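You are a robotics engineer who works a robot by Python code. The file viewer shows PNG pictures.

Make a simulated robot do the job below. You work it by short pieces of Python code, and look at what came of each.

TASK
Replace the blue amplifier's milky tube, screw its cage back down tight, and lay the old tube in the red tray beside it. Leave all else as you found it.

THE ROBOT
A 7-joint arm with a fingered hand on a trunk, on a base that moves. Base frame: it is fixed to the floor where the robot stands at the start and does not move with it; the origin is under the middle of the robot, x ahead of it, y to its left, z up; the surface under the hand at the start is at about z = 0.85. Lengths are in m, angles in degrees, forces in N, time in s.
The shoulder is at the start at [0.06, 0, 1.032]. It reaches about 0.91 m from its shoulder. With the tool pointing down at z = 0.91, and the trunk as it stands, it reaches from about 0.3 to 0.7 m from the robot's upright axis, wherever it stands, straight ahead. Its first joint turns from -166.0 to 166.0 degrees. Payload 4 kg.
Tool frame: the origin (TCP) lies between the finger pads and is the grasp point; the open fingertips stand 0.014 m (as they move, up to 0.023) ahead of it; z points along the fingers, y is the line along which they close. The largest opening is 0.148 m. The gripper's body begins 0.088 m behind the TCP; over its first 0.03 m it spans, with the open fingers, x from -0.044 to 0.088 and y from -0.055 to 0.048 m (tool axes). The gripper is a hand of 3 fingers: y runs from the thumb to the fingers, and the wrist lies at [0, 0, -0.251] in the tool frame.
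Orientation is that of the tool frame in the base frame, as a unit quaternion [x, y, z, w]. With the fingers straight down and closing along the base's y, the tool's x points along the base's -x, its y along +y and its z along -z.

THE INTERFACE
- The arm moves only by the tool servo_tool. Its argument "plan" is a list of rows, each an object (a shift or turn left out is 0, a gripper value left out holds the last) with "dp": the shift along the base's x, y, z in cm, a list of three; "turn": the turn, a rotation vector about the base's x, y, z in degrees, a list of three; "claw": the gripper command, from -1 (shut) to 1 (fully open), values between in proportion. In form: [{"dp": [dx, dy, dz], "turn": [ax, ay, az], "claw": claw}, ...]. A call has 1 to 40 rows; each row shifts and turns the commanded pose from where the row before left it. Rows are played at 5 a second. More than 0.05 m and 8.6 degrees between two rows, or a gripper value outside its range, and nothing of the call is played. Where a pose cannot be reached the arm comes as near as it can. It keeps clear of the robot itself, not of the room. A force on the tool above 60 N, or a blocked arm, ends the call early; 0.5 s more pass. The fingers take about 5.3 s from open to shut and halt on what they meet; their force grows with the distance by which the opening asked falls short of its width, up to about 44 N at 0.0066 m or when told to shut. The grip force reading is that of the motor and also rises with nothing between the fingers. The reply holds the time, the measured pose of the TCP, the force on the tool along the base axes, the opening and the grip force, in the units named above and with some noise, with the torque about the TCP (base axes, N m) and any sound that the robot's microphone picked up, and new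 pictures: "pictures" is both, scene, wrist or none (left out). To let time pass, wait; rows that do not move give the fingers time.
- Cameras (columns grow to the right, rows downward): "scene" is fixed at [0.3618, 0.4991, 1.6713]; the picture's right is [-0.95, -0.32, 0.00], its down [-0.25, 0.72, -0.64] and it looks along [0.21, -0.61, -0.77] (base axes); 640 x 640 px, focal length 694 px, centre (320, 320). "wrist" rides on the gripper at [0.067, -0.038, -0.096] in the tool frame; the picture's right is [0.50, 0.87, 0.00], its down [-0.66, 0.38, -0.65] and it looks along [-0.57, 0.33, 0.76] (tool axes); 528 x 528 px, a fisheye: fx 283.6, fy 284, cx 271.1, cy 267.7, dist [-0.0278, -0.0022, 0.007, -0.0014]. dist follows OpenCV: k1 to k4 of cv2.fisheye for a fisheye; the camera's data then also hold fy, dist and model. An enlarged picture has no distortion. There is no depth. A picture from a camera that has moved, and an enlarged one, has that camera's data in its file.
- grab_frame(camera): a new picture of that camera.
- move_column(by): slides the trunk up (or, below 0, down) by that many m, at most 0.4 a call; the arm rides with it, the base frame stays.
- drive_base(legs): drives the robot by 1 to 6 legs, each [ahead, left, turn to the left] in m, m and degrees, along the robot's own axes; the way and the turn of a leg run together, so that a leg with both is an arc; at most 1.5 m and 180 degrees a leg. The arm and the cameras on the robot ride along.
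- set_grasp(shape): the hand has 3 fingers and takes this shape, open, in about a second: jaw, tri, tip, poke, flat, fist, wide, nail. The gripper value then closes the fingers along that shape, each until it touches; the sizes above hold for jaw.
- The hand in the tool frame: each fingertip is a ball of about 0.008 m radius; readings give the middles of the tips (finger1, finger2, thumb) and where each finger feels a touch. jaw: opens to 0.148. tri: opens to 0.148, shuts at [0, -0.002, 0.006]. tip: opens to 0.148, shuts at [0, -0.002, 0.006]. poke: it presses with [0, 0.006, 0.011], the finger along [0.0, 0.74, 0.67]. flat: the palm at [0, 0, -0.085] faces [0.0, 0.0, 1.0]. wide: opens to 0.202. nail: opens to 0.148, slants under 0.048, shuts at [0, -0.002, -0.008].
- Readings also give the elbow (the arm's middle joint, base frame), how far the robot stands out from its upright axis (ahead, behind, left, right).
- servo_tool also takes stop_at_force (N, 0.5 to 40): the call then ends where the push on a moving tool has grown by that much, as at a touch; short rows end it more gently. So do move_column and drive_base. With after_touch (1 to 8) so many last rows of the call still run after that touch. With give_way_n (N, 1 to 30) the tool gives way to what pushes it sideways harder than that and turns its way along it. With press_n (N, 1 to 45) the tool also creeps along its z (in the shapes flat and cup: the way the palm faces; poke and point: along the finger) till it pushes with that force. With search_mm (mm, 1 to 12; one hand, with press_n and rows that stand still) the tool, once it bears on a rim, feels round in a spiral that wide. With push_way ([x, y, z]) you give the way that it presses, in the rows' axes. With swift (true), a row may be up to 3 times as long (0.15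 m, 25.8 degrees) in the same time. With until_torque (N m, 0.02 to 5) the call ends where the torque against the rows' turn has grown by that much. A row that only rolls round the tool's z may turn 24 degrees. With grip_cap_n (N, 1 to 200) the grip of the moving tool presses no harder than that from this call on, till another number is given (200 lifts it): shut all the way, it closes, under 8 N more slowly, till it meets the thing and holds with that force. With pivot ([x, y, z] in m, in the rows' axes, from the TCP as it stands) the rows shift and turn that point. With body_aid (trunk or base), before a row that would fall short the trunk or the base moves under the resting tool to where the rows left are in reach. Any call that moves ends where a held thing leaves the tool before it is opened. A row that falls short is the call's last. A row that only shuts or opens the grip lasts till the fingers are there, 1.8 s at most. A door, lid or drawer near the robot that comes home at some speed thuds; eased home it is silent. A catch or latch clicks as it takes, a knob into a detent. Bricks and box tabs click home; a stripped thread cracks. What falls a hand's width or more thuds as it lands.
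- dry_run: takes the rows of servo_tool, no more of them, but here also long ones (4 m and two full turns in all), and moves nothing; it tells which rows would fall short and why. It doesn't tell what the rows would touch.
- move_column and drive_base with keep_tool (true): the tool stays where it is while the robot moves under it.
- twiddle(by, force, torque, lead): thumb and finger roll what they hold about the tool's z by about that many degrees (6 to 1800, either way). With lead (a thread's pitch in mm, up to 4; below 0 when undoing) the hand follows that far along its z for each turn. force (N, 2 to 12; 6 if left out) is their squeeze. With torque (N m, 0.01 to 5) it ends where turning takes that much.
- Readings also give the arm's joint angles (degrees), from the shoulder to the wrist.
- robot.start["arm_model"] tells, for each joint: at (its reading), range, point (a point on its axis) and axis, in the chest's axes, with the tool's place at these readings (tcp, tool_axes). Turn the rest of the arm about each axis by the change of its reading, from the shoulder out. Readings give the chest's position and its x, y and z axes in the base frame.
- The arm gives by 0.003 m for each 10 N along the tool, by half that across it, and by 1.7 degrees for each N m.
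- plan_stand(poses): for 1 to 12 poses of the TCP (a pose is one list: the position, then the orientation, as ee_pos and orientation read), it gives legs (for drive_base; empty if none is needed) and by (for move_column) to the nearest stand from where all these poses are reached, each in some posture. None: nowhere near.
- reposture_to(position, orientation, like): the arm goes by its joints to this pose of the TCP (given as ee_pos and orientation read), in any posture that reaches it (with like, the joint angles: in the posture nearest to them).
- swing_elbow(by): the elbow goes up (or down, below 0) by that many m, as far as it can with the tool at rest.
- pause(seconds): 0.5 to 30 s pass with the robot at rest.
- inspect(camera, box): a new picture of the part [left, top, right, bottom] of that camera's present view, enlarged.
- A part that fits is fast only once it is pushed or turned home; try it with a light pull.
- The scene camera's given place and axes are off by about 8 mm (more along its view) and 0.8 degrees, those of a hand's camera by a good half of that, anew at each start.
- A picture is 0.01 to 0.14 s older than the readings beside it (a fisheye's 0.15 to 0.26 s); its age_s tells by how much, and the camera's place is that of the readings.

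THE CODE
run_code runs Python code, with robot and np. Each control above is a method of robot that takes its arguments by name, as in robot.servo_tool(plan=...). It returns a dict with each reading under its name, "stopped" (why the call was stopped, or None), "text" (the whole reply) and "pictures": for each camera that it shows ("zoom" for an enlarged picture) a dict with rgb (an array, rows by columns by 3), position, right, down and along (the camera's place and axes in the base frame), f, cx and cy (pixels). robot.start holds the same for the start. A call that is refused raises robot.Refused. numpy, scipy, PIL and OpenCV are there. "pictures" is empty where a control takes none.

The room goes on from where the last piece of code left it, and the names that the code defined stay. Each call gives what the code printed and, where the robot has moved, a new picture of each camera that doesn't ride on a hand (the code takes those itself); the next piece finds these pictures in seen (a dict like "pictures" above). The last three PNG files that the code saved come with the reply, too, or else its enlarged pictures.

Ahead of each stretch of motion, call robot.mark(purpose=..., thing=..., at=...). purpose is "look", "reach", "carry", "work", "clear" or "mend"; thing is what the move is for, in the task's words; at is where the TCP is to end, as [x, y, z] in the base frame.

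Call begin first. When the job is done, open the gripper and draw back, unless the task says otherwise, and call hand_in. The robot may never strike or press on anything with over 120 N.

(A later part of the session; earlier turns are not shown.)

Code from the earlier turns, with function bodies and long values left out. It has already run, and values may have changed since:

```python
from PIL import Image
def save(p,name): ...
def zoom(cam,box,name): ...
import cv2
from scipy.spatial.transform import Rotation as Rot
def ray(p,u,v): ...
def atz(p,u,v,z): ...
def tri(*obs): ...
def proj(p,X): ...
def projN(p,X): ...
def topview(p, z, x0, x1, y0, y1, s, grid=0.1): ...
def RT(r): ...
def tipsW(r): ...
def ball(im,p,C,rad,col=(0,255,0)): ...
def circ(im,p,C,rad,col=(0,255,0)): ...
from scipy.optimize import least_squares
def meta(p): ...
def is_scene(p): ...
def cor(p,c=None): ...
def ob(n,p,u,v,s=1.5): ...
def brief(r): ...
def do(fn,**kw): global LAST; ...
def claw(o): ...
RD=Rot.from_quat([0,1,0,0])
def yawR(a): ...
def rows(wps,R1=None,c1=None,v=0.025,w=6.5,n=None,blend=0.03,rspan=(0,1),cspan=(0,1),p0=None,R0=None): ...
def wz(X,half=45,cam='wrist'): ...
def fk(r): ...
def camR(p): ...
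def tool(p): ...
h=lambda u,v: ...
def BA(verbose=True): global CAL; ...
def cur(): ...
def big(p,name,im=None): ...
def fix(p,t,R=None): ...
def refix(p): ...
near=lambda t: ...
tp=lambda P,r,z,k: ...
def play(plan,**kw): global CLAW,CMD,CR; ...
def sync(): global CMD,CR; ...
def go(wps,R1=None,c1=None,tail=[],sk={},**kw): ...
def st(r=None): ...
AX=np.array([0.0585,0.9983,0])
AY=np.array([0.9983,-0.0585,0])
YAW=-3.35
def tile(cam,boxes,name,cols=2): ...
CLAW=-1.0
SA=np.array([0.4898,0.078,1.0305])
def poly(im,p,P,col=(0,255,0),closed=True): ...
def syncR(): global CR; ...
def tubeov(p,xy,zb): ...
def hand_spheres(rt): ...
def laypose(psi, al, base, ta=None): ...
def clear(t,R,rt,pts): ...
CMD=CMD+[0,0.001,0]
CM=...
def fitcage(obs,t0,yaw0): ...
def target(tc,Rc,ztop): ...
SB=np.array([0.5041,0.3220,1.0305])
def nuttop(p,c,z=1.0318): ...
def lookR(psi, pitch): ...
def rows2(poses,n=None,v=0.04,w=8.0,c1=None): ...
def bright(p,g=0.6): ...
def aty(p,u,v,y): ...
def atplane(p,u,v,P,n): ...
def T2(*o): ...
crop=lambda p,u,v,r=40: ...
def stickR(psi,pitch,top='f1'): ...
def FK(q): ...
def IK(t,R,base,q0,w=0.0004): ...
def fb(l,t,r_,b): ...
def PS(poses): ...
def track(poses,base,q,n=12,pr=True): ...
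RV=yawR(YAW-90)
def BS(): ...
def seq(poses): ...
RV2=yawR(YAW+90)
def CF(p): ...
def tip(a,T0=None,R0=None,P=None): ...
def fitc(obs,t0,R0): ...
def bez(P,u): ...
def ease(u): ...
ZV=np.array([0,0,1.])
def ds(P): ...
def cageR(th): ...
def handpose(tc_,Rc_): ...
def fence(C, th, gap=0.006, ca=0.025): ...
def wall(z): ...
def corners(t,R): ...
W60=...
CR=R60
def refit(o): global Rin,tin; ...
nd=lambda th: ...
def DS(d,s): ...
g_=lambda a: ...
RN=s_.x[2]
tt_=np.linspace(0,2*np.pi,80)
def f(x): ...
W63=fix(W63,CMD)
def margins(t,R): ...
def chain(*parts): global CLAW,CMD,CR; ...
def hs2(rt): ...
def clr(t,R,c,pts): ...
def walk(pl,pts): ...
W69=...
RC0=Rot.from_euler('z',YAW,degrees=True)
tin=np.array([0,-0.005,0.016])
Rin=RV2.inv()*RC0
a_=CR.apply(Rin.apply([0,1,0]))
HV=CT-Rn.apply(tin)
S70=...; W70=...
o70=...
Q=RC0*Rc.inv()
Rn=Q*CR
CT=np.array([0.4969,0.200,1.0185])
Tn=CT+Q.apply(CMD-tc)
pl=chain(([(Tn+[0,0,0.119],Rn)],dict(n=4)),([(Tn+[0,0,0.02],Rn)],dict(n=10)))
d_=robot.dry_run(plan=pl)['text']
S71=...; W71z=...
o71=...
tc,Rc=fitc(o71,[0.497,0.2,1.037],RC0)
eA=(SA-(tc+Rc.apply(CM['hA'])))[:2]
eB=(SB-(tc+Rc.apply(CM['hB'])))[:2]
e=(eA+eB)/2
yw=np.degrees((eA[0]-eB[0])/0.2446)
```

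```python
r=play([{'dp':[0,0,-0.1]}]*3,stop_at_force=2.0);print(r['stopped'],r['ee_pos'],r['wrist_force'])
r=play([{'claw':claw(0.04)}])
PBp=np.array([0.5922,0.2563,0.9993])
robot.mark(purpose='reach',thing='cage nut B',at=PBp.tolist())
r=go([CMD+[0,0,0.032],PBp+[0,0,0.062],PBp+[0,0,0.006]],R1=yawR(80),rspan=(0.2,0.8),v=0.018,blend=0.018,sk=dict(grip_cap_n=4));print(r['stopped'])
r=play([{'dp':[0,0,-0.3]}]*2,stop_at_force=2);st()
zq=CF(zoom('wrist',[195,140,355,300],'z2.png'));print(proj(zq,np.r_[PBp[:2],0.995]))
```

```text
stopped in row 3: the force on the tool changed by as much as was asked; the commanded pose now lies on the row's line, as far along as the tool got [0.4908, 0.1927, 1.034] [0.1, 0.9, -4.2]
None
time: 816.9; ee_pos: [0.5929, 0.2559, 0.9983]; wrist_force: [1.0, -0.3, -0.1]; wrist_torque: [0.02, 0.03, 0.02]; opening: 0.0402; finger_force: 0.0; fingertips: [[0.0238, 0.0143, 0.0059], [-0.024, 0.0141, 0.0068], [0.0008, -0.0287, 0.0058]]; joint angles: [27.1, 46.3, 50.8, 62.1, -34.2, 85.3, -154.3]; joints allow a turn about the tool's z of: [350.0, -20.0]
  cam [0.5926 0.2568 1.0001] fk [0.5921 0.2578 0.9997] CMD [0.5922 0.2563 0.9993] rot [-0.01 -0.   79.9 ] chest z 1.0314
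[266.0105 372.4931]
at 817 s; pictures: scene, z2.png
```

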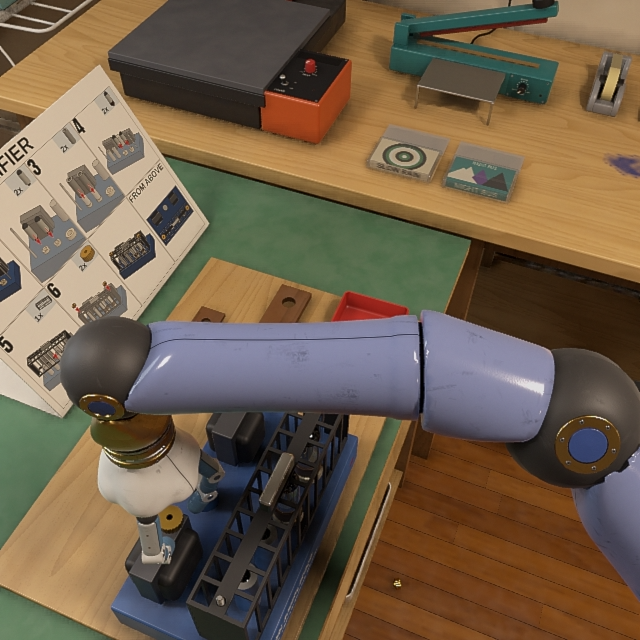

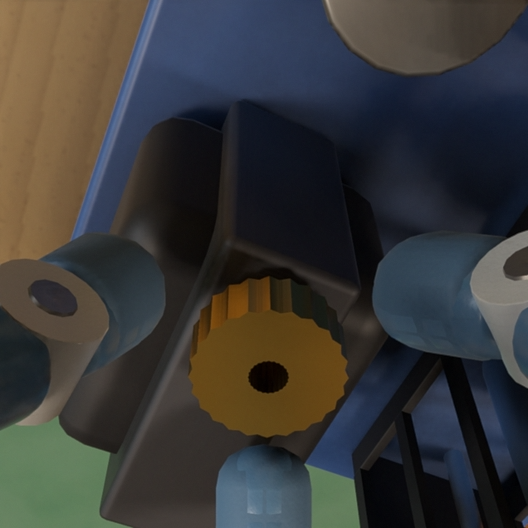

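```python
S73=robot.inspect(camera='scene',box=[190,570,250,630])['pictures']['zoom'];save(S73,'s.png')
r=play([{'claw':-1},{},{},{}],grip_cap_n=4);st()
if 0.017<r['opening']<0.026 and r['finger_force']>2:
    robot.mark(purpose='carry',thing='cage nut B, onto its stud',at=[0.504,0.322,1.038])
    r=go([CMD+[0,0,0.066],[0.504,0.322,1.068]],R1=RV2,v=0.014,blend=0.02,rspan=(0.2,0.9));st()
    Z74=CF(zoom('wrist',[215,160,335,280],'z2.png'))
```

```text
time: 818.7; ee_pos: [0.5928, 0.2559, 0.9986]; wrist_force: [-0.3, 0.1, 0.7]; mean force: [0.12, 0.13, 0.25]; wrist_torque: [0.0, 0.02, 0.0]; opening: 0.0202; finger_force: 2.8; fingertips: [[0.016, 0.0086, 0.0055], [-0.0172, 0.01, 0.0056], [-0.0004, -0.0181, 0.0063]]; touch: [[0.0107, 0.0071, 0.0058], [-0.0106, 0.0083, 0.0067], [-0.0005, -0.0117, 0.006]]; joint angles: [27.2, 46.3, 50.8, 62.2, -34.2, 85.2, -154.3]; joints allow a turn about the tool's z of: [350.0, -20.0]
  cam [0.5924 0.2568 1.0004] fk [0.5919 0.2572 0.9994] CMD [0.5922 0.2563 0.9993] rot [-0.03 -0.04 79.9 ] chest z 1.0315
time: 822.3; ee_pos: [0.5063, 0.3207, 1.0676]; wrist_force: [0.2, -0.1, -1.2]; wrist_torque: [0.01, -0.04, 0.0]; opening: 0.0201; finger_force: 2.9; fingertips: [[0.016, 0.0086, 0.0055], [-0.0172, 0.01, 0.0056], [-0.0004, -0.0181, 0.0063]]; touch: [[0.0102, 0.0069, 0.0056], [-0.0112, 0.0074, 0.005], [0.0002, -0.0117, 0.0061]]; joint angles: [34.2, 30.1, 60.2, 79.4, -26.2, 85.0, -152.2]; joints allow a turn about the tool's z of: [350.0, -40.0]
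  cam [0.506  0.3216 1.0685] fk [0.5043 0.3226 1.0673] CMD [0.504 0.322 1.068] rot [-0.34 -0.02 86.35] chest z 1.0318
at 822 s; pictures: scene, s.png, z2.png
```

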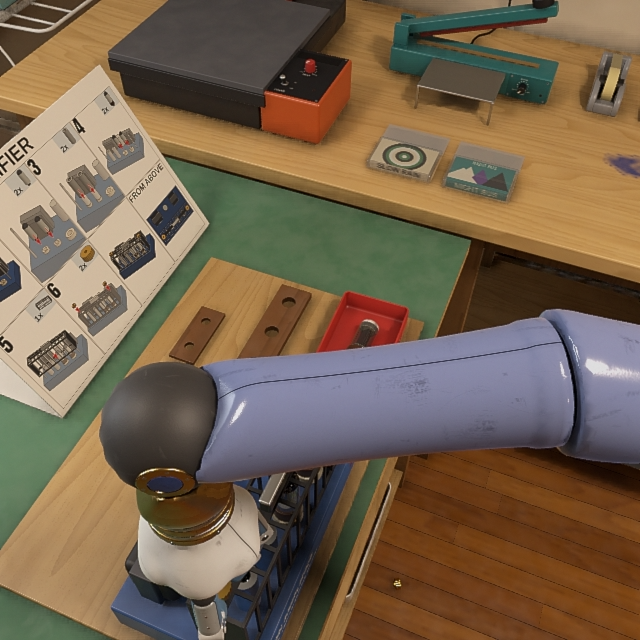

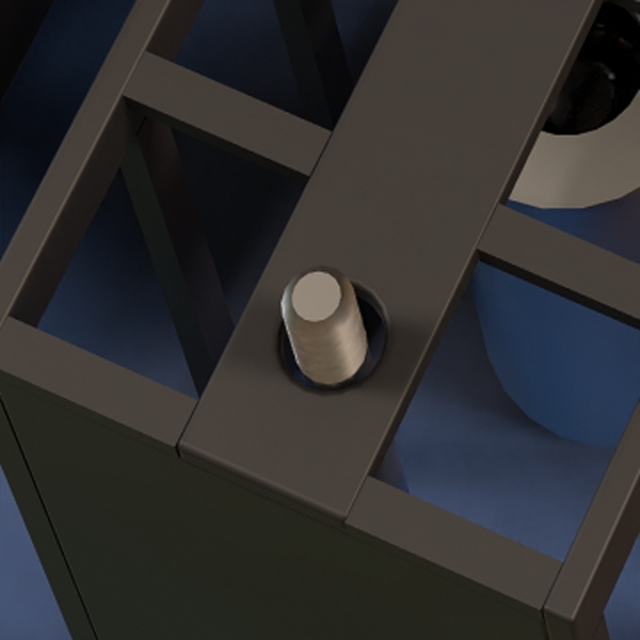

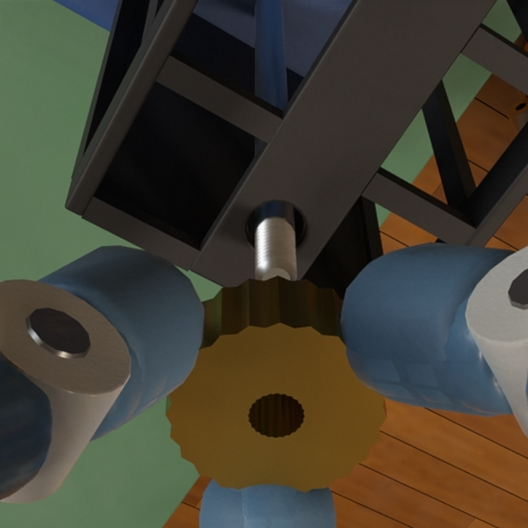

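```python
def nutfit(p,uv,z0):
    def f(x): return np.array([np.linalg.norm(atz(p,u,v,x[2])[:2]-x[:2])-RN for u,v in uv])*1000
    c=atz(p,*np.mean(uv,0),z0);s=least_squares(f,c);print('nut',s.x,np.abs(s.fun).max().round(2));return s.x
n74=nutfit(Z74,[(166,398),(168,422),(386,403),(383,427),(199,483),(353,471),(308,326),(280,323),(251,325),(224,333),(175,445),(371,450)],1.0637)
print(atz(Z74,276,415,1.0637),atz(Z74,277,278,1.031),atz(Z74,275,222,1.0185))
print(atz(cor(S73),318,296,1.031),atz(cor(S73),333,337,1.0185))
Image.fromarray(cv2.resize(g_(Z74['rgb'])[180:510,140:410],None,fx=3,fy=3,interpolation=cv2.INTER_CUBIC)).save('z2.png')
S74=zoom('scene',[185,550,265,630],'s.png')
```

```text
nut [0.5021 0.324  1.0631] 0.88
[0.5023 0.3233 1.0637] [0.5016 0.3237 1.031 ] [0.5027 0.3219 1.0185]
[0.5036 0.3219 1.031 ] [0.5039 0.3212 1.0185]
at 822 s; pictures: z2.png, s.png
```

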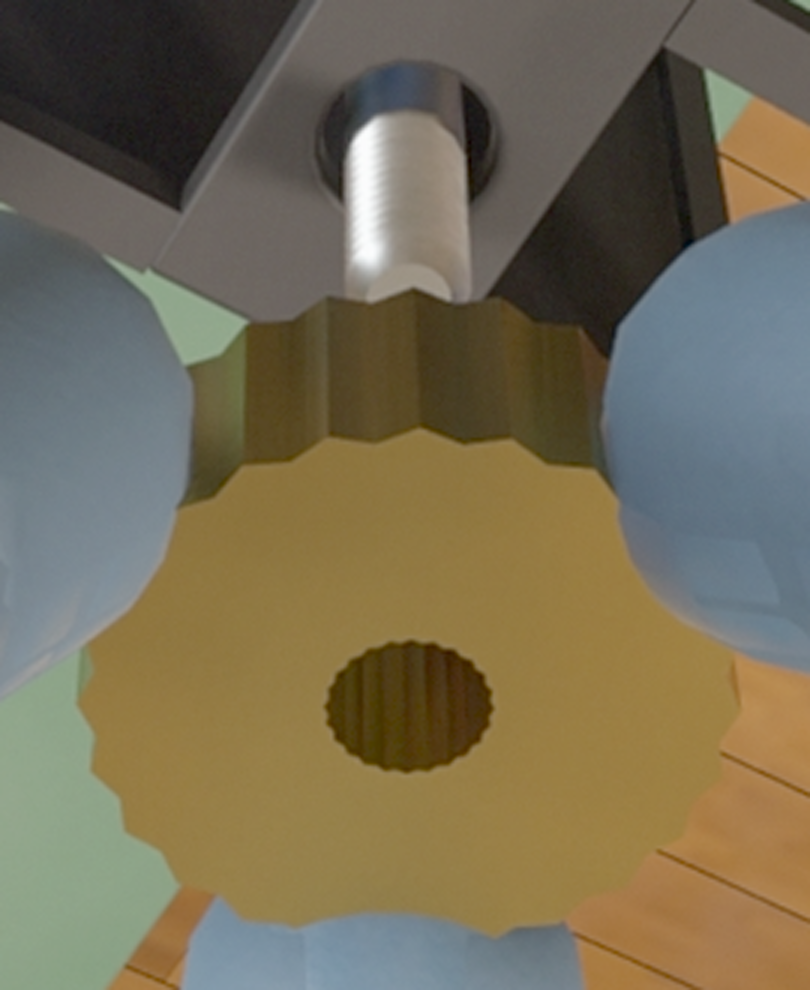

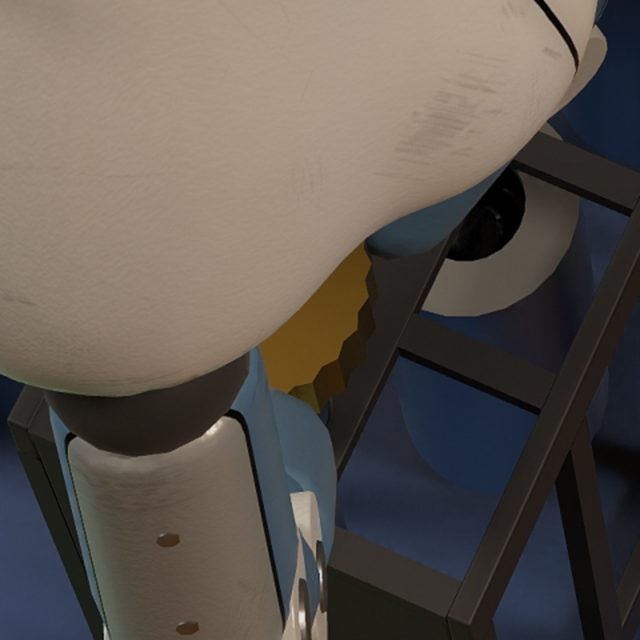

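```python
r=play([{'dp':[-0.02,-0.01,-0.4]},{'dp':[-0.02,-0.01,-0.6]},{'dp':[0,0,-0.5]}]+[{'dp':[0,0,-0.1]}]*16,stop_at_force=1.5);st()
Z75=CF(zoom('wrist',[215,160,335,280],'z2.png'))
```

```text
time: 825.8; ee_pos: [0.5054, 0.3212, 1.0428]; wrist_force: [0.6, -0.9, -0.4]; wrist_torque: [0.03, -0.02, 0.01]; opening: 0.0216; finger_force: 3.2; fingertips: [[0.016, 0.0086, 0.0055], [-0.0162, 0.0096, 0.0046], [-0.0004, -0.0181, 0.0063]]; touch: [[0.0107, 0.0068, 0.0062], [-0.0096, 0.0069, 0.0056], [0.0003, -0.0116, 0.0055]]; joint angles: [34.8, 30.6, 59.6, 83.4, -26.7, 81.0, -151.4]; joints allow a turn about the tool's z of: [350.0, -40.0]; stopped in row 15: the force on the tool changed by as much as was asked; the commanded pose now lies on the row's line, as far along as the tool got
  cam [0.5039 0.3206 1.0432] fk [0.5035 0.322  1.042 ] CMD [0.5041 0.3214 1.0425] rot [-0.37  0.03 86.38] chest z 1.0317
at 826 s; pictures: scene, z2.png
```

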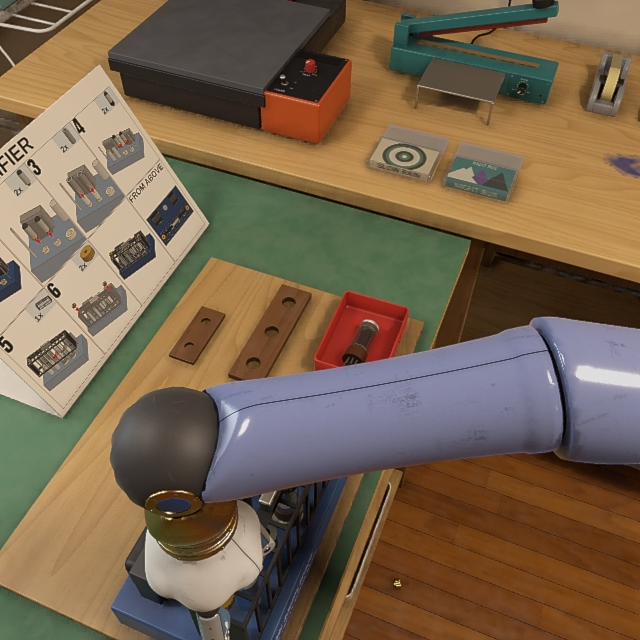

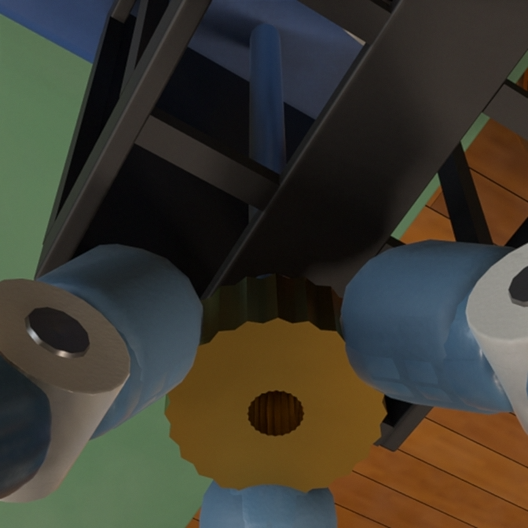

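```python
r=play([{}]*6,press_n=2);st()
Z75=CF(zoom('wrist',[215,160,335,280],'z.png'))
if r['ee_pos'][2]<1.041:
    robot.mark(purpose='work',thing='cage nut B: screw it down',at=[0.504,0.322,1.035])
    r=do('twiddle',by=1080,lead=1.0,force=4);syncR();st()
    Z76=CF(zoom('wrist',[215,160,335,280],'z2.png'))
```

```text
time: 827.5; ee_pos: [0.5035, 0.3218, 1.0397]; wrist_force: [1.8, -2.6, -2.0]; mean force: [0.89, -1.16, -0.37]; wrist_torque: [0.01, 0.01, 0.01]; opening: 0.0216; finger_force: 4.0; fingertips: [[0.016, 0.0086, 0.0055], [-0.0162, 0.0096, 0.0046], [-0.0004, -0.0181, 0.0063]]; touch: [[0.0104, 0.0075, 0.0056], [-0.0102, 0.0066, 0.0044], [0.0001, -0.0121, 0.0061]]; joint angles: [34.7, 30.8, 59.5, 83.8, -26.9, 80.5, -151.3]; joints allow a turn about the tool's z of: [350.0, -40.0]
  cam [0.5056 0.3226 1.0386] fk [0.5041 0.3225 1.0383] CMD [0.5043 0.3223 1.0387] rot [-0.33  0.13 86.41] chest z 1.0317
time: 877.9; ee_pos: [0.5036, 0.3207, 1.0373]; wrist_force: [0.1, -0.3, 0.0]; mean force: [0.04, -0.28, -0.21]; wrist_torque: [0.02, 0.01, 0.03]; opening: 0.0302; finger_force: 0.1; fingertips: [[0.0199, 0.0115, 0.0066], [-0.0201, 0.0123, 0.0065], [-0.0003, -0.0246, 0.0057]]; joint angles: [-1.3, 21.1, 5.6, 83.5, -2.6, 76.2, 10.7]; fingers rolled: 1080.0; strokes: 7
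  cam [0.5039 0.322  1.0354] fk [0.5032 0.3227 1.0356] CMD [0.5035 0.322  1.036 ] rot [ -0.94  -0.06 -94.16] chest z 1.0318
at 878 s; pictures: scene, z.png, z2.png
```

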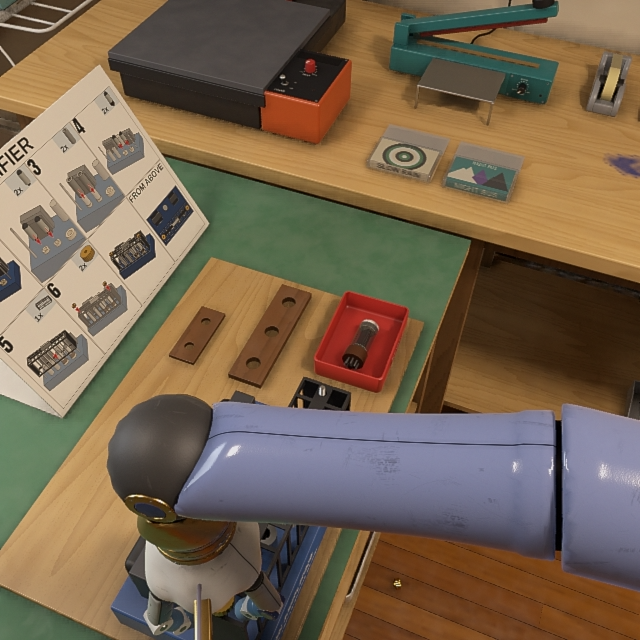

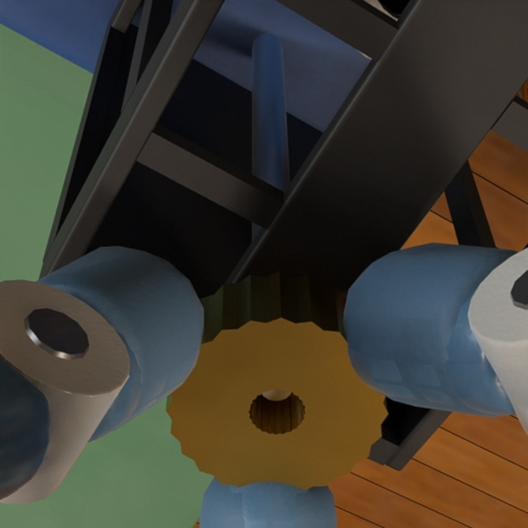

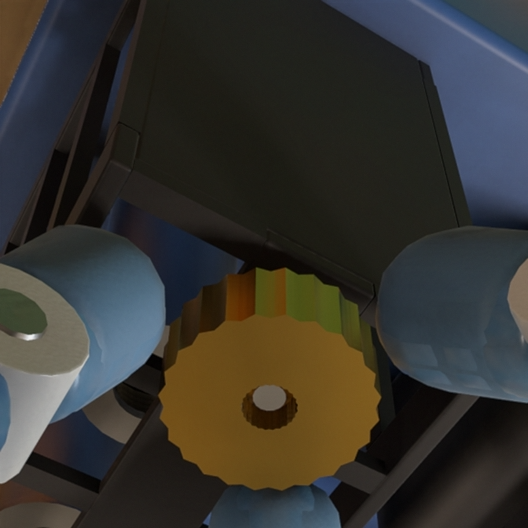

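```python
r=play([{'dp':[0.02,0,0.07],'turn':(yawR(-94)*CR.inv()).as_rotvec(degrees=True).tolist()}],grip_cap_n=24)
r=do('twiddle',by=720,lead=1.0,force=12,torque=0.2);syncR();st()
Z77=CF(zoom('wrist',[215,160,335,280],'z2.png'))
```

```text
time: 911.1; ee_pos: [0.5032, 0.3223, 1.033]; wrist_force: [0.1, 0.1, -0.5]; mean force: [-0.28, -0.16, 0.38]; wrist_torque: [-0.04, 0.03, 0.03]; opening: 0.0323; finger_force: 0.0; fingertips: [[0.0211, 0.0109, 0.0048], [-0.0195, 0.0118, 0.0048], [-0.0003, -0.0246, 0.0057]]; joint angles: [-16.5, 21.1, -15.5, 84.7, 6.3, 75.1, 119.9]; fingers rolled: 480.0; strokes: 5; stopped: the twist at the wrist rose to the torque asked for
  cam [0.505  0.3208 1.0344] fk [0.5026 0.3233 1.0328] CMD [0.5033 0.3224 1.0333] rot [  0.3   -0.66 149.82] chest z 1.0317
at 911 s; pictures: scene, z2.png
```

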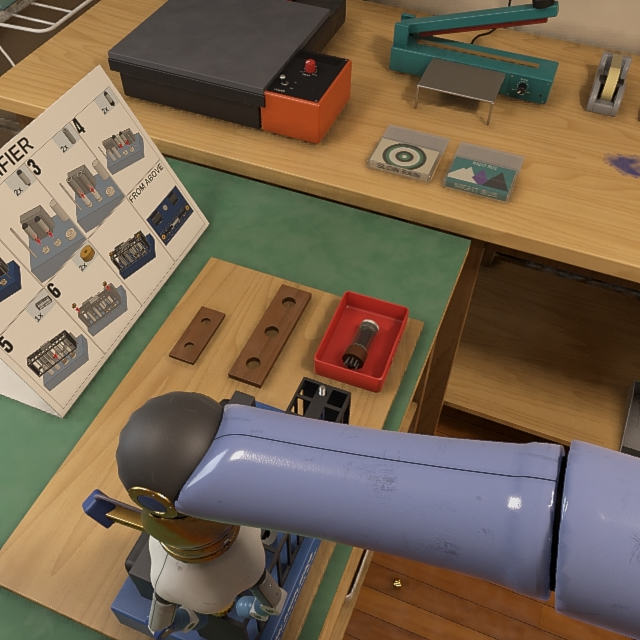

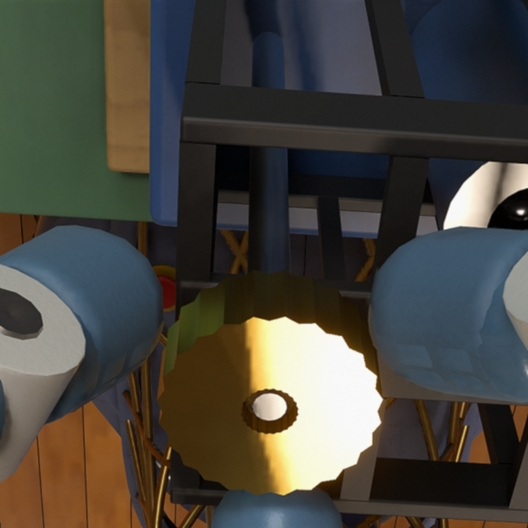

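```python
r=go([[0.5036,0.3219,1.0352]],R1=yawR(150),n=2)
r=play([{'claw':-1},{},{},{},{},{}],grip_cap_n=22);st()
Z78=CF(zoom('wrist',[215,160,335,280],'z.png'))
r=play([{'turn':[0,0,-1.5]}]*26,until_torque=0.22);syncR();st()
Z79=CF(zoom('wrist',[215,160,335,280],'z2.png'))
Image.fromarray(np.hstack([nuttop(p,[0.5036,0.3219]) for p in (Z78,Z79)])).save('t.png')
```

```text
time: 914.1; ee_pos: [0.5043, 0.3209, 1.0352]; wrist_force: [-1.3, 1.3, -0.1]; mean force: [-0.54, 0.95, 0.11]; wrist_torque: [0.0, 0.01, 0.07]; opening: 0.0223; finger_force: 22.0; fingertips: [[0.0156, 0.0071, 0.0052], [-0.015, 0.0076, 0.005], [0.0, -0.0176, 0.0055]]; touch: [[0.0098, 0.0065, 0.0049], [-0.0106, 0.0064, 0.0047], [0.0012, -0.0138, 0.004]]; joint angles: [-16.7, 20.9, -15.5, 84.6, 5.7, 75.2, 119.7]; joints allow a turn about the tool's z of: [60.0, -310.0]
  cam [0.5031 0.3215 1.0341] fk [0.5026 0.3227 1.035 ] CMD [0.5036 0.3219 1.0352] rot [ -0.05  -0.09 150.48] chest z 1.0317
time: 918.8; ee_pos: [0.505, 0.3188, 1.036]; wrist_force: [3.6, 0.1, -0.1]; wrist_torque: [0.02, 0.04, 0.33]; opening: 0.0212; finger_force: 22.5; fingertips: [[0.0134, 0.0063, 0.0051], [-0.0148, 0.0103, 0.0054], [-0.0003, -0.0174, 0.0049]]; touch: [[0.0095, 0.0046, 0.0059], [-0.0102, 0.0084, 0.0055], [-0.0009, -0.0133, 0.0053]]; joint angles: [-19.3, 21.4, -19.5, 84.4, 7.4, 75.3, 141.5]; joints allow a turn about the tool's z of: [30.0, -330.0]; stopped in row 17: the torque grew by the amount asked; the commanded pose is now the measured one
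  cam [0.5059 0.3188 1.0346] fk [0.5045 0.3206 1.0345] CMD [0.505  0.3197 1.0349] rot [ -0.05  -0.16 127.12] chest z 1.0317
at 919 s; pictures: scene, z.png, z2.png, t.png
```

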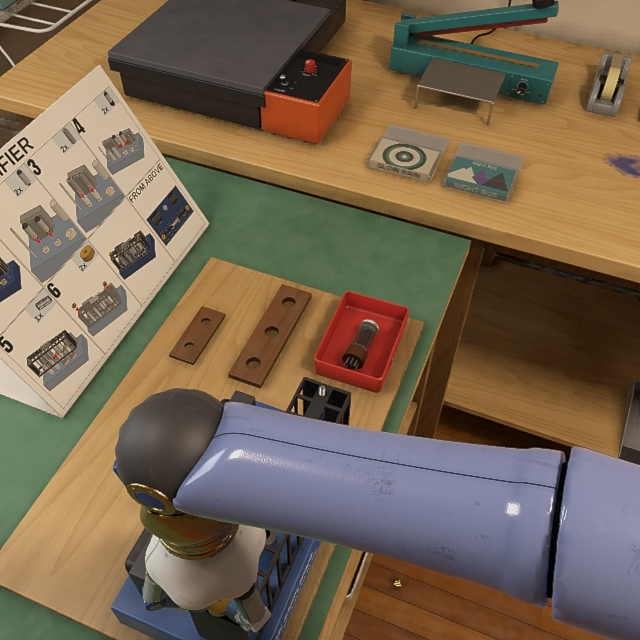

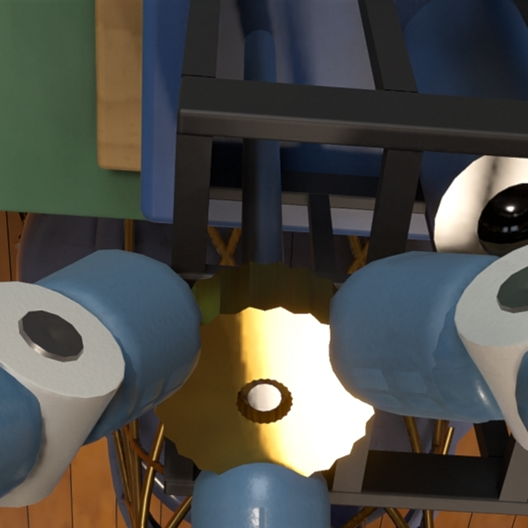

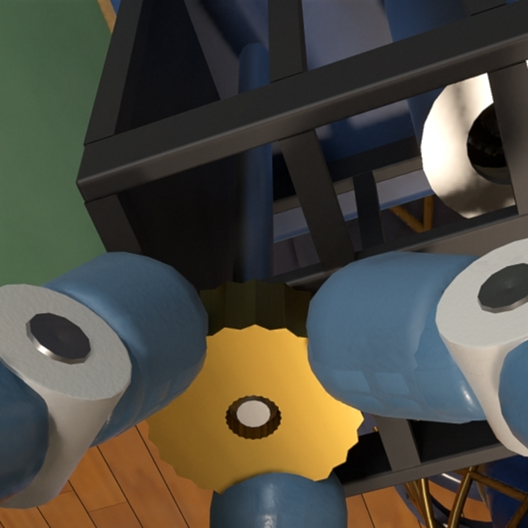

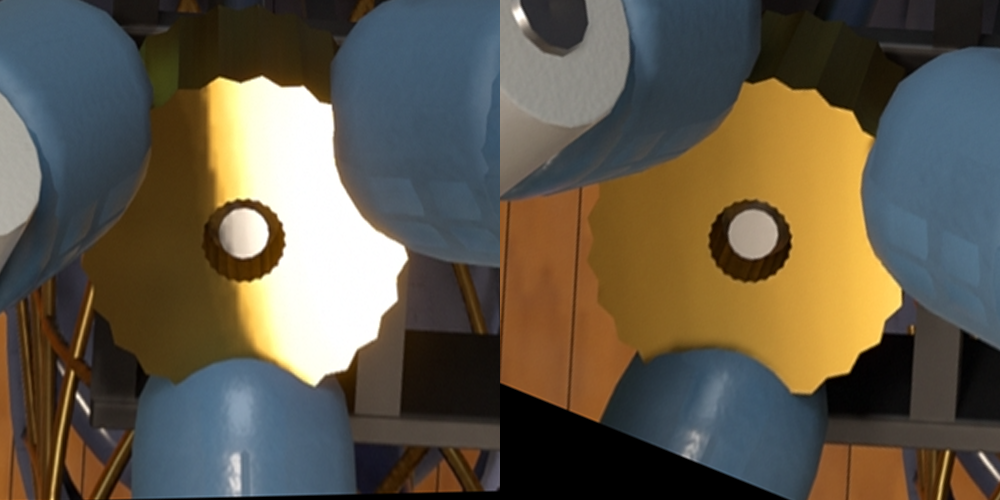

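```python
r=play([{'claw':claw(0.038)}],grip_cap_n=4)
S80=cor(robot.inspect(camera='scene',box=[377,563,417,603])['pictures']['zoom']);Image.fromarray(g_(S80['rgb'])).save('s.png')
robot.mark(purpose='mend',thing='dropped cage nut on the floor',at=[0.375,-0.11,0.0175])
r=go([CMD+[0,0,0.045],[0.33,0.22,1.07],[0.30,0.05,0.93]],R1=RV,rspan=(0.15,1),v=0.032,w=8,blend=0.03,n=30);print(r['stopped'],r['joint angles'])
r=do('move_column',by=-0.4);print(r['stopped']);sync();CR=RV
pl=rows([[0.335,-0.12,0.16],[0.355,-0.128,0.07]],p0=CMD,R0=CR,v=0.032)
d_=robot.dry_run(plan=pl+[{'dp':[2.5,0,-5.5]}])['text'];print(d_)
if d_.startswith('every'):
    r=play(pl);st()
W81=robot.grab_frame(camera='wrist')['pictures']['wrist'];big(W81,'w.png',bright(W81));W81=CF(W81)
Z81=CF(wz(np.array([0.356,-0.119,0.013]),45));Image.fromarray(g_(Z81['rgb'])).save('z.png')
```

```text
None [2.6, 10.6, -41.6, 121.5, 9.1, 51.0, -46.0]
None
every row is in reach
fingertips at the last pose, as now bent (base frame): [[0.398, -0.107, 0.011], [0.395, -0.153, 0.01], [0.355, -0.127, 0.01]]
time: 936.6; ee_pos: [0.3557, -0.1288, 0.0712]; wrist_force: [0.0, 0.7, 0.1]; wrist_torque: [0.02, -0.01, 0.0]; opening: 0.0383; finger_force: 0.2; fingertips: [[0.0238, 0.013, 0.0047], [-0.0234, 0.0144, 0.0058], [-0.0005, -0.0276, 0.0057]]; joint angles: [39.8, 93.6, -20.6, 59.4, 39.7, 33.4, -69.8]; joints allow a turn about the tool's z of: [250.0, -150.0]
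  cam [ 0.3544 -0.1275  0.071 ] fk [ 0.3537 -0.1282  0.0696] CMD [ 0.355 -0.128  0.07 ] rot [  0.01   0.26 -94.05] chest z 0.6314
at 937 s; pictures: scene, s.png, w.png, z.png
```

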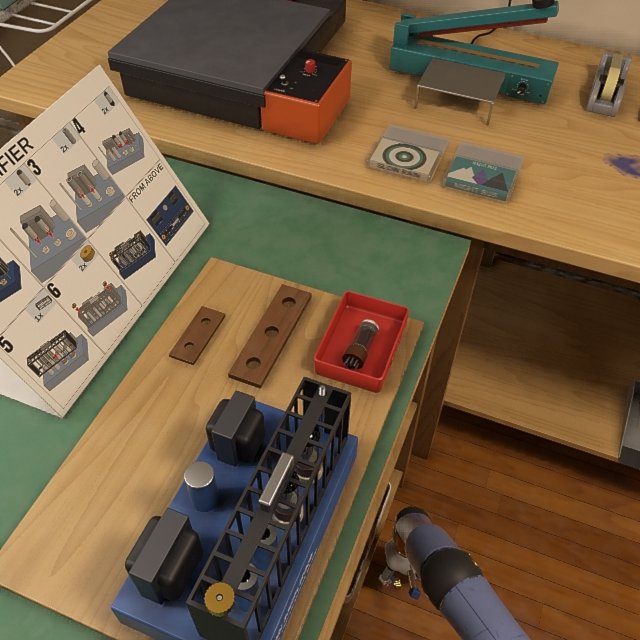

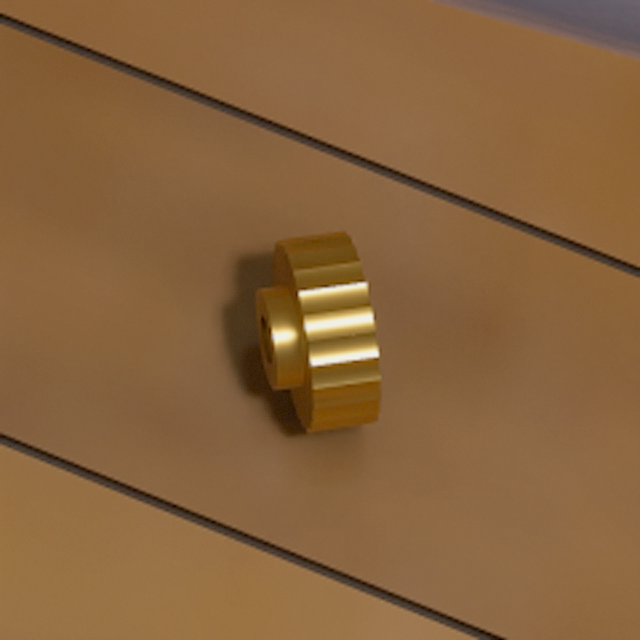

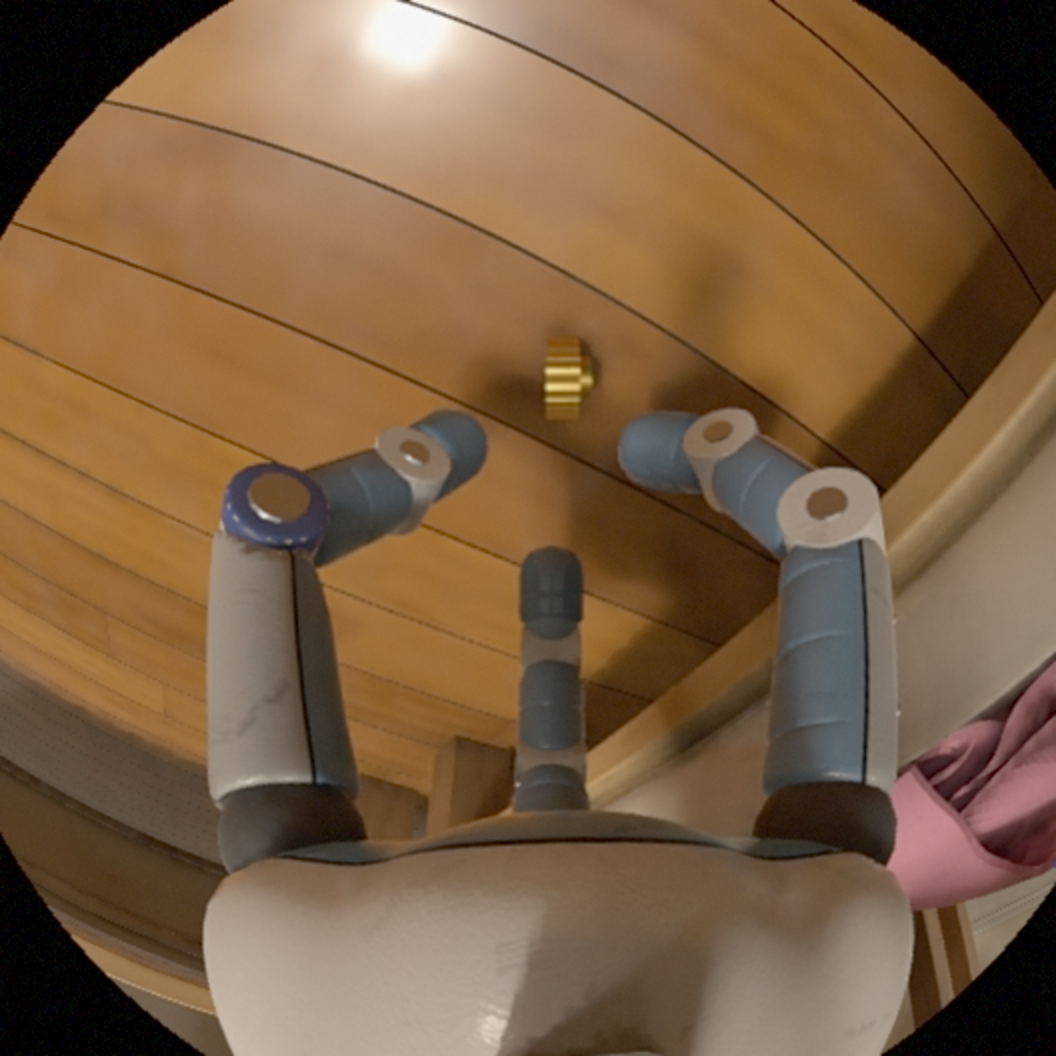

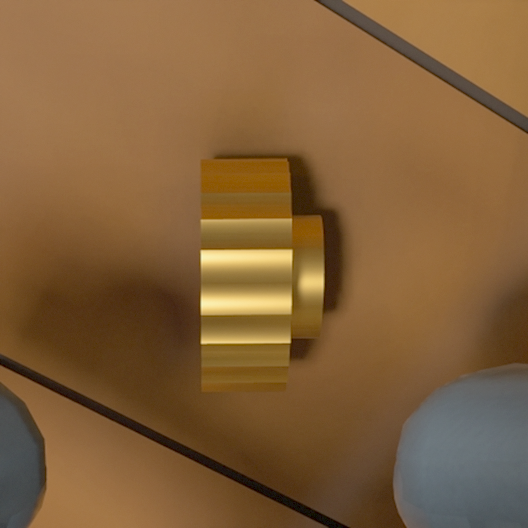

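```python
NA0=atz(Z81,245,275,0.0125);print('nut',NA0,ds(NA0),tri((Z81,245,275),(S80,328,332)))
a1,a2=atz(Z81,201,275,0.0125),atz(Z81,324,275,0.0125);print('az',np.degrees(np.arctan2(*(a2-a1)[:2][::-1])),np.degrees(np.arctan2(*(atz(S80,305,431,.0125)-atz(S80,378,421,.0125))[:2][::-1])))
def line2(*obs):
    A=[];b=[]
    for p,u,v in obs:
        o,d=ray(cor(p),*h(u,v));o2=np.array([ds(o)[0],o[2]]);d2=np.array([d@AY,d[2]]);n_=np.array([-d2[1],d2[0]])/np.linalg.norm(d2);A.append(n_);b.append(n_@o2)
    x=np.linalg.lstsq(np.array(A),np.array(b),rcond=None)[0];return x,np.array(A)@x-b
print('shelf lower',line2((W81,1050,298),(W81,882,497),(W81,625,705),(W63,905,855),(W63,1050,776)))
print('bin rim',line2((W81,1050,660),(W81,905,762),(W63,915,906),(W63,1020,933),(W60,932,330),(W60,931,430)))
for o_ in ((W81,1050,660),(W81,905,762),(W63,915,906),(W63,1020,933),(W60,932,330),(W60,931,430)):
    o,d=ray(cor(o_[0]),*h(*o_[1:]));print([np.round([ds(o+d*s)[0],ds(o+d*s)[1],(o+d*s)[2]],3) for s in [(-ds(o)[0]+x)/(d@AY) for x in (0,0.01)]])
```

```text
nut [ 0.3544 -0.1191  0.0125] (np.float64(-0.0746863595139479), np.float64(-0.5143226707228098)) (array([ 0.3579, -0.1253, -0.0029]), [8.492156037713499e-05, 8.492156037712309e-05])
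az 26.514253199559896 26.551104936140558
shelf lower (array([-0.0271,  0.0913]), array([-0.0022, -0.0022,  0.0022, -0.0041,  0.0061]))
bin rim (array([0.0061, 0.1315]), array([-0.002 , -0.001 ,  0.0003,  0.0023,  0.0059, -0.0042]))
[array([ 0.   , -0.461,  0.136]), array([ 0.01 , -0.461,  0.132])]
[array([ 0.   , -0.499,  0.135]), array([ 0.01 , -0.503,  0.131])]
[array([-0.   , -0.627,  0.13 ]), array([ 0.01 , -0.678,  0.132])]
[array([-0.   , -0.407,  0.128]), array([ 0.01 , -0.432,  0.13 ])]
[array([-0.   , -0.399,  0.132]), array([ 0.01 , -0.436,  0.083])]
[array([ 0.   , -0.608,  0.18 ]), array([ 0.01 , -0.656,  0.133])]
at 937 s; pictures: none, as the robot has not moved
```

```python
e27=np.array([np.cos(np.radians(26.5)),np.sin(np.radians(26.5)),0]);e117=np.cross(ZV,e27)
uv=projN(Z81,NA0+RN*(np.outer(np.cos(tt_),e117)+np.outer(np.sin(tt_),ZV)));print('size px',np.ptp(uv[:,1]),'seen 233')
print([ds(atz(W81,*h(u,v),0.074))[0] for u,v in ((1050,298),(882,497),(625,705))])
RT_=Rot.from_rotvec(-AX*np.radians(8))*RV;tb=np.array([0,-0.0276,0.006])
def thumb_at(x): B=NA0+e27*x;B[2]=0.025;return B-RT_.apply(tb)
t1,t2=thumb_at(-0.021),thumb_at(-0.003)
shelf=np.array([DS(-0.011,s)+[0,0,z] for s in np.linspace(-.62,-.4,45) for z in (0.074,0.082,0.09)]+[DS(0.004,s)+[0,0,0.131] for s in np.linspace(-.62,-.4,45)])
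print(t1,t2,clr(t2,RT_,CLAW,shelf),clr(np.r_[(NA0+e27*0.02)[:2],0.0175],RV,claw(0.044),shelf))
if abs(np.ptp(uv[:,1])-233)<7:
    r=go([t1+[0,0,0.02],t1],R1=RT_,rspan=(0,0.7),v=0.012,blend=0.01);print(r['stopped'],r['wrist_force'])
    r=go([t2],n=7,sk=dict(stop_at_force=3));st()
    Z82=CF(zoom('wrist',[185,120,385,320],'z2.png'))
```

```text
size px 238.64072200610372 seen 233
[np.float64(-0.005025439168736314), np.float64(-0.005027061381361316), np.float64(-0.01266645389364758)]
[ 0.362  -0.13    0.0348] [ 0.3781 -0.122   0.0348] 0.0057475820427954575 0.008662148688732796
None [0.0, 0.1, 0.3]
time: 939.6; ee_pos: [0.3806, -0.1227, 0.0352]; wrist_force: [-0.1, -0.5, 0.2]; wrist_torque: [0.01, 0.0, 0.0]; opening: 0.0383; finger_force: 0.0; fingertips: [[0.0238, 0.013, 0.0047], [-0.0234, 0.0144, 0.0058], [-0.0005, -0.0276, 0.0057]]; joint angles: [44.5, 98.2, -12.8, 54.8, 42.0, 26.8, -76.4]; joints allow a turn about the tool's z of: [260.0, -150.0]
  cam [ 0.3812 -0.1216  0.0358] fk [ 0.3787 -0.1217  0.0333] CMD [ 0.3781 -0.122   0.0348] rot [  6.21  -6.43 -93.89] chest z 0.6314
at 940 s; pictures: scene, z2.png
```

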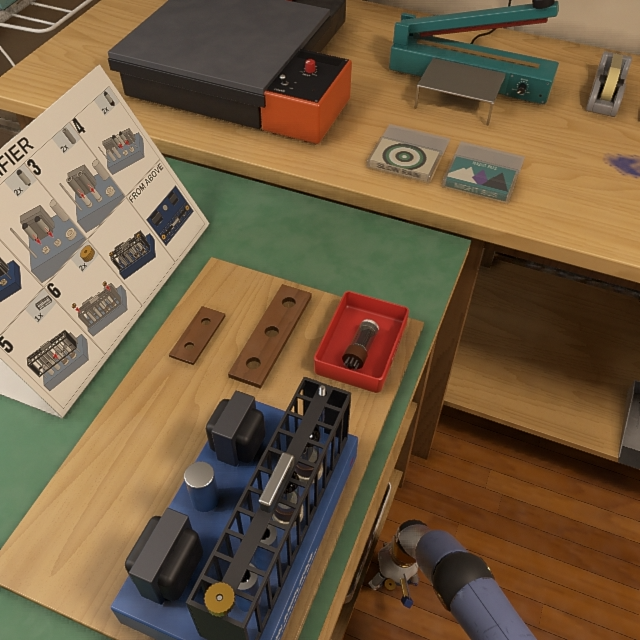

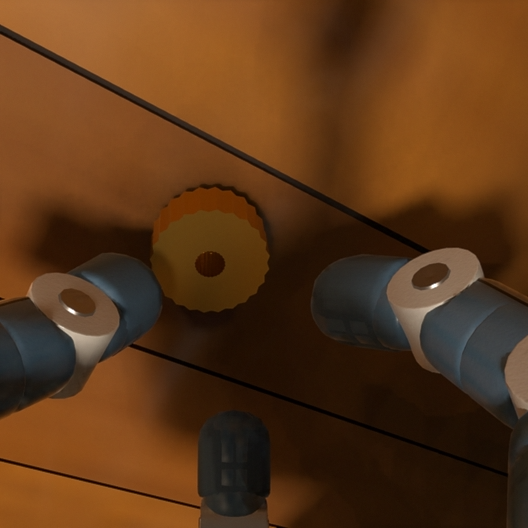

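```python
Z82b=CF(zoom('wrist',[225,180,305,260],'z2.png'))
Image.fromarray(cv2.resize(g_(Z82b['rgb']),None,fx=2,fy=2,interpolation=cv2.INTER_CUBIC)).save('z2.png')
NA1=atz(Z82,210,263,0.0125);print(NA1,ds(NA1),clr(np.r_[NA1[:2],0.024],RV,claw(0.042),shelf))
r=go([np.r_[NA1[:2],0.031],np.r_[NA1[:2],0.0185]],R1=RV,c1=claw(0.042),cspan=(0,0.4),n=7,blend=0.004,sk=dict(stop_at_force=3));st()
Z83=CF(zoom('wrist',[195,140,355,300],'z.png'));Image.fromarray(g_(Z83['rgb'])).save('z.png')
```

```text
[ 0.3698 -0.1121  0.0125] (np.float64(-0.05962517964696969), np.float64(-0.5065066488109203)) 0.008449257905863783
time: 941.4; ee_pos: [0.372, -0.1129, 0.0189]; wrist_force: [0.5, 0.2, -0.1]; wrist_torque: [0.05, 0.01, 0.01]; opening: 0.042; finger_force: 0.0; fingertips: [[0.0252, 0.0155, 0.0051], [-0.025, 0.0155, 0.0053], [-0.0002, -0.0287, 0.0063]]; joint angles: [39.0, 104.0, -21.6, 46.2, 38.8, 35.2, -63.3]; joints allow a turn about the tool's z of: [240.0, -140.0]
  cam [ 0.3715 -0.1117  0.0187] fk [ 0.3695 -0.1123  0.0172] CMD [ 0.3698 -0.1121  0.0185] rot [  0.26   0.15 -94.03] chest z 0.6314
at 941 s; pictures: scene, z2.png, z.png
```

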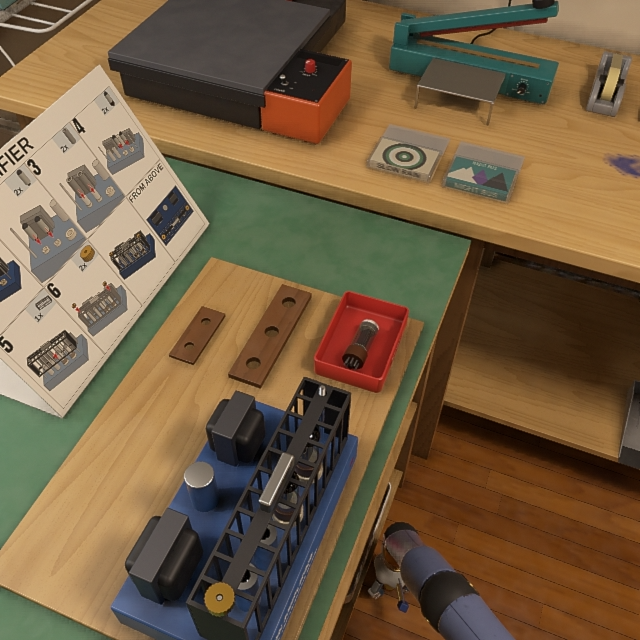

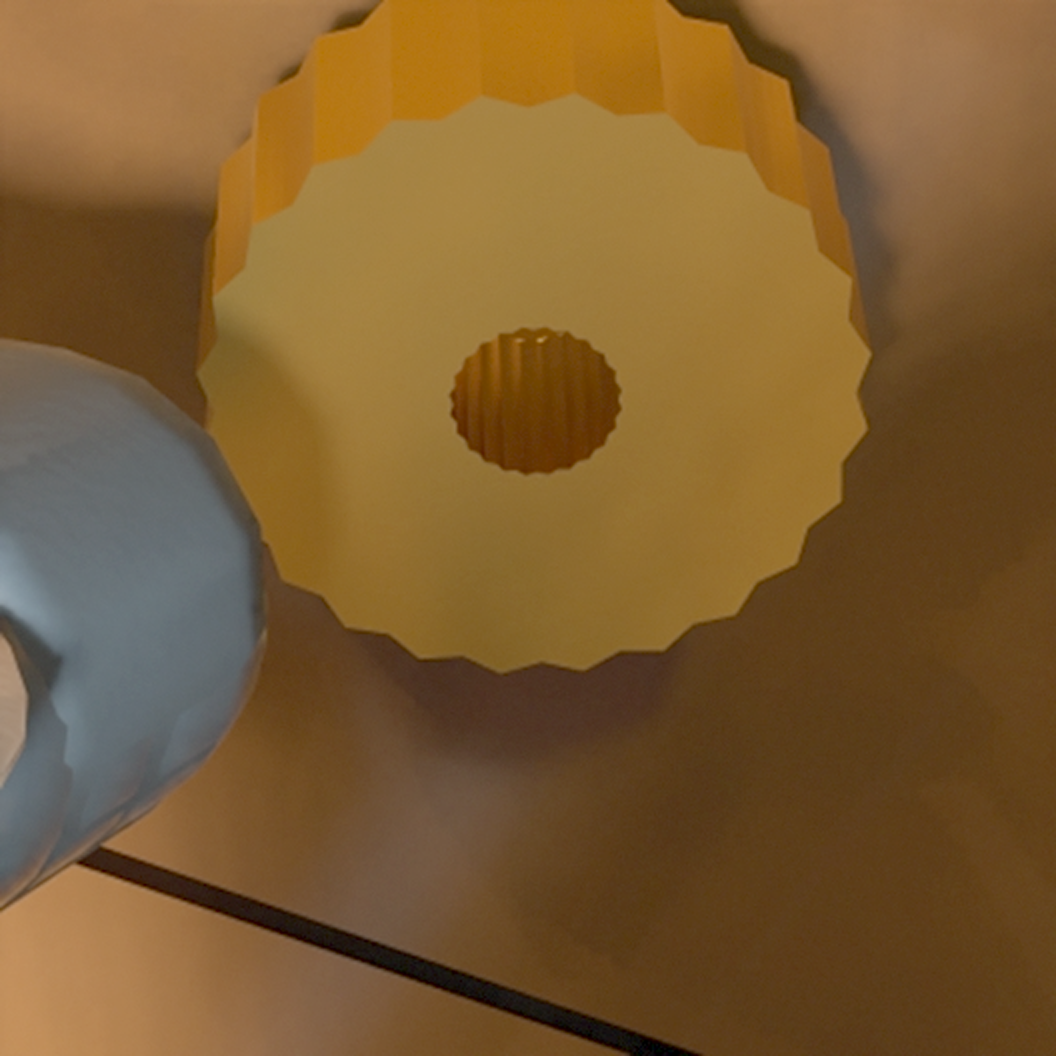

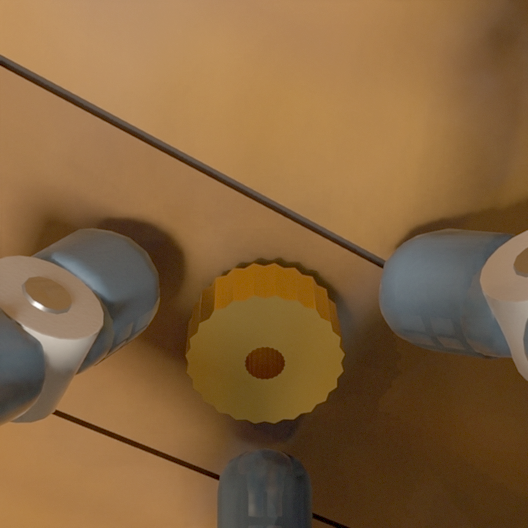

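```python
nutfit(Z82b,np.array([(482,96),(576,94),(668,114),(747,154),(810,210),(851,278),(871,353),(868,429),(842,502),(799,564),(738,615),(666,651),(584,671),(501,673),(419,659),(346,628),(283,580),(196,373),(213,297),(251,226),(311,168),(391,122)])/2,0.0125)
r=play([{'dp':[-0.04,0.07,-0.15]}],stop_at_force=2.5)
r=play([{'claw':-1},{},{},{}],grip_cap_n=4);st()
Z84=CF(zoom('wrist',[215,160,335,280],'z.png'));Image.fromarray(g_(Z84['rgb'])).save('z.png')
if 0.017<r['opening']<0.026 and r['finger_force']>2:
    robot.mark(purpose='carry',thing='cage nut A, up to its stud',at=[0.4897,0.0782,1.039])
    r=go([CMD+[0,0,0.012],CMD+[-0.02,0,0.05]],v=0.012,blend=0.008,tail=[]);st()
    Z85=CF(zoom('wrist',[215,160,335,280],'z2.png'));Image.fromarray(g_(Z85['rgb'])).save('z2.png')
```

```text
nut [ 0.3697 -0.1119  0.0136] 0.37
time: 944.0; ee_pos: [0.3706, -0.1128, 0.0184]; wrist_force: [0.4, -0.8, 0.6]; mean force: [-0.2, 0.12, -0.01]; wrist_torque: [-0.02, -0.01, 0.0]; opening: 0.0197; finger_force: 4.3; fingertips: [[0.0169, 0.0101, 0.005], [-0.0156, 0.01, 0.0056], [0.0003, -0.0159, 0.0068]]; touch: [[0.0109, 0.01, 0.0061], [-0.0116, 0.0067, 0.0057], [-0.001, -0.0105, 0.0053]]; joint angles: [38.9, 104.0, -21.5, 46.3, 38.9, 34.9, -63.4]; joints allow a turn about the tool's z of: [240.0, -140.0]
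  cam [ 0.3719 -0.1116  0.0166] fk [ 0.3707 -0.1118  0.0168] CMD [ 0.3694 -0.1114  0.017 ] rot [  0.16   0.04 -94.02] chest z 0.6314
time: 945.7; ee_pos: [0.3514, -0.1119, 0.0671]; wrist_force: [-0.1, 0.4, -0.8]; wrist_torque: [0.02, 0.0, 0.0]; opening: 0.0197; finger_force: 3.2; fingertips: [[0.0169, 0.0101, 0.005], [-0.0156, 0.01, 0.0056], [0.0003, -0.0159, 0.0068]]; touch: [[0.0109, 0.0083, 0.0064], [-0.0112, 0.0071, 0.0058], [-0.0015, -0.0111, 0.0066]]; joint angles: [39.4, 92.0, -18.1, 64.3, 38.9, 29.4, -70.4]; joints allow a turn about the tool's z of: [250.0, -160.0]
  cam [ 0.3508 -0.1127  0.0668] fk [ 0.3494 -0.1113  0.0657] CMD [ 0.3494 -0.1114  0.067 ] rot [ -0.14  -0.01 -93.91] chest z 0.6314
at 946 s; pictures: scene, z.png, z2.png
```

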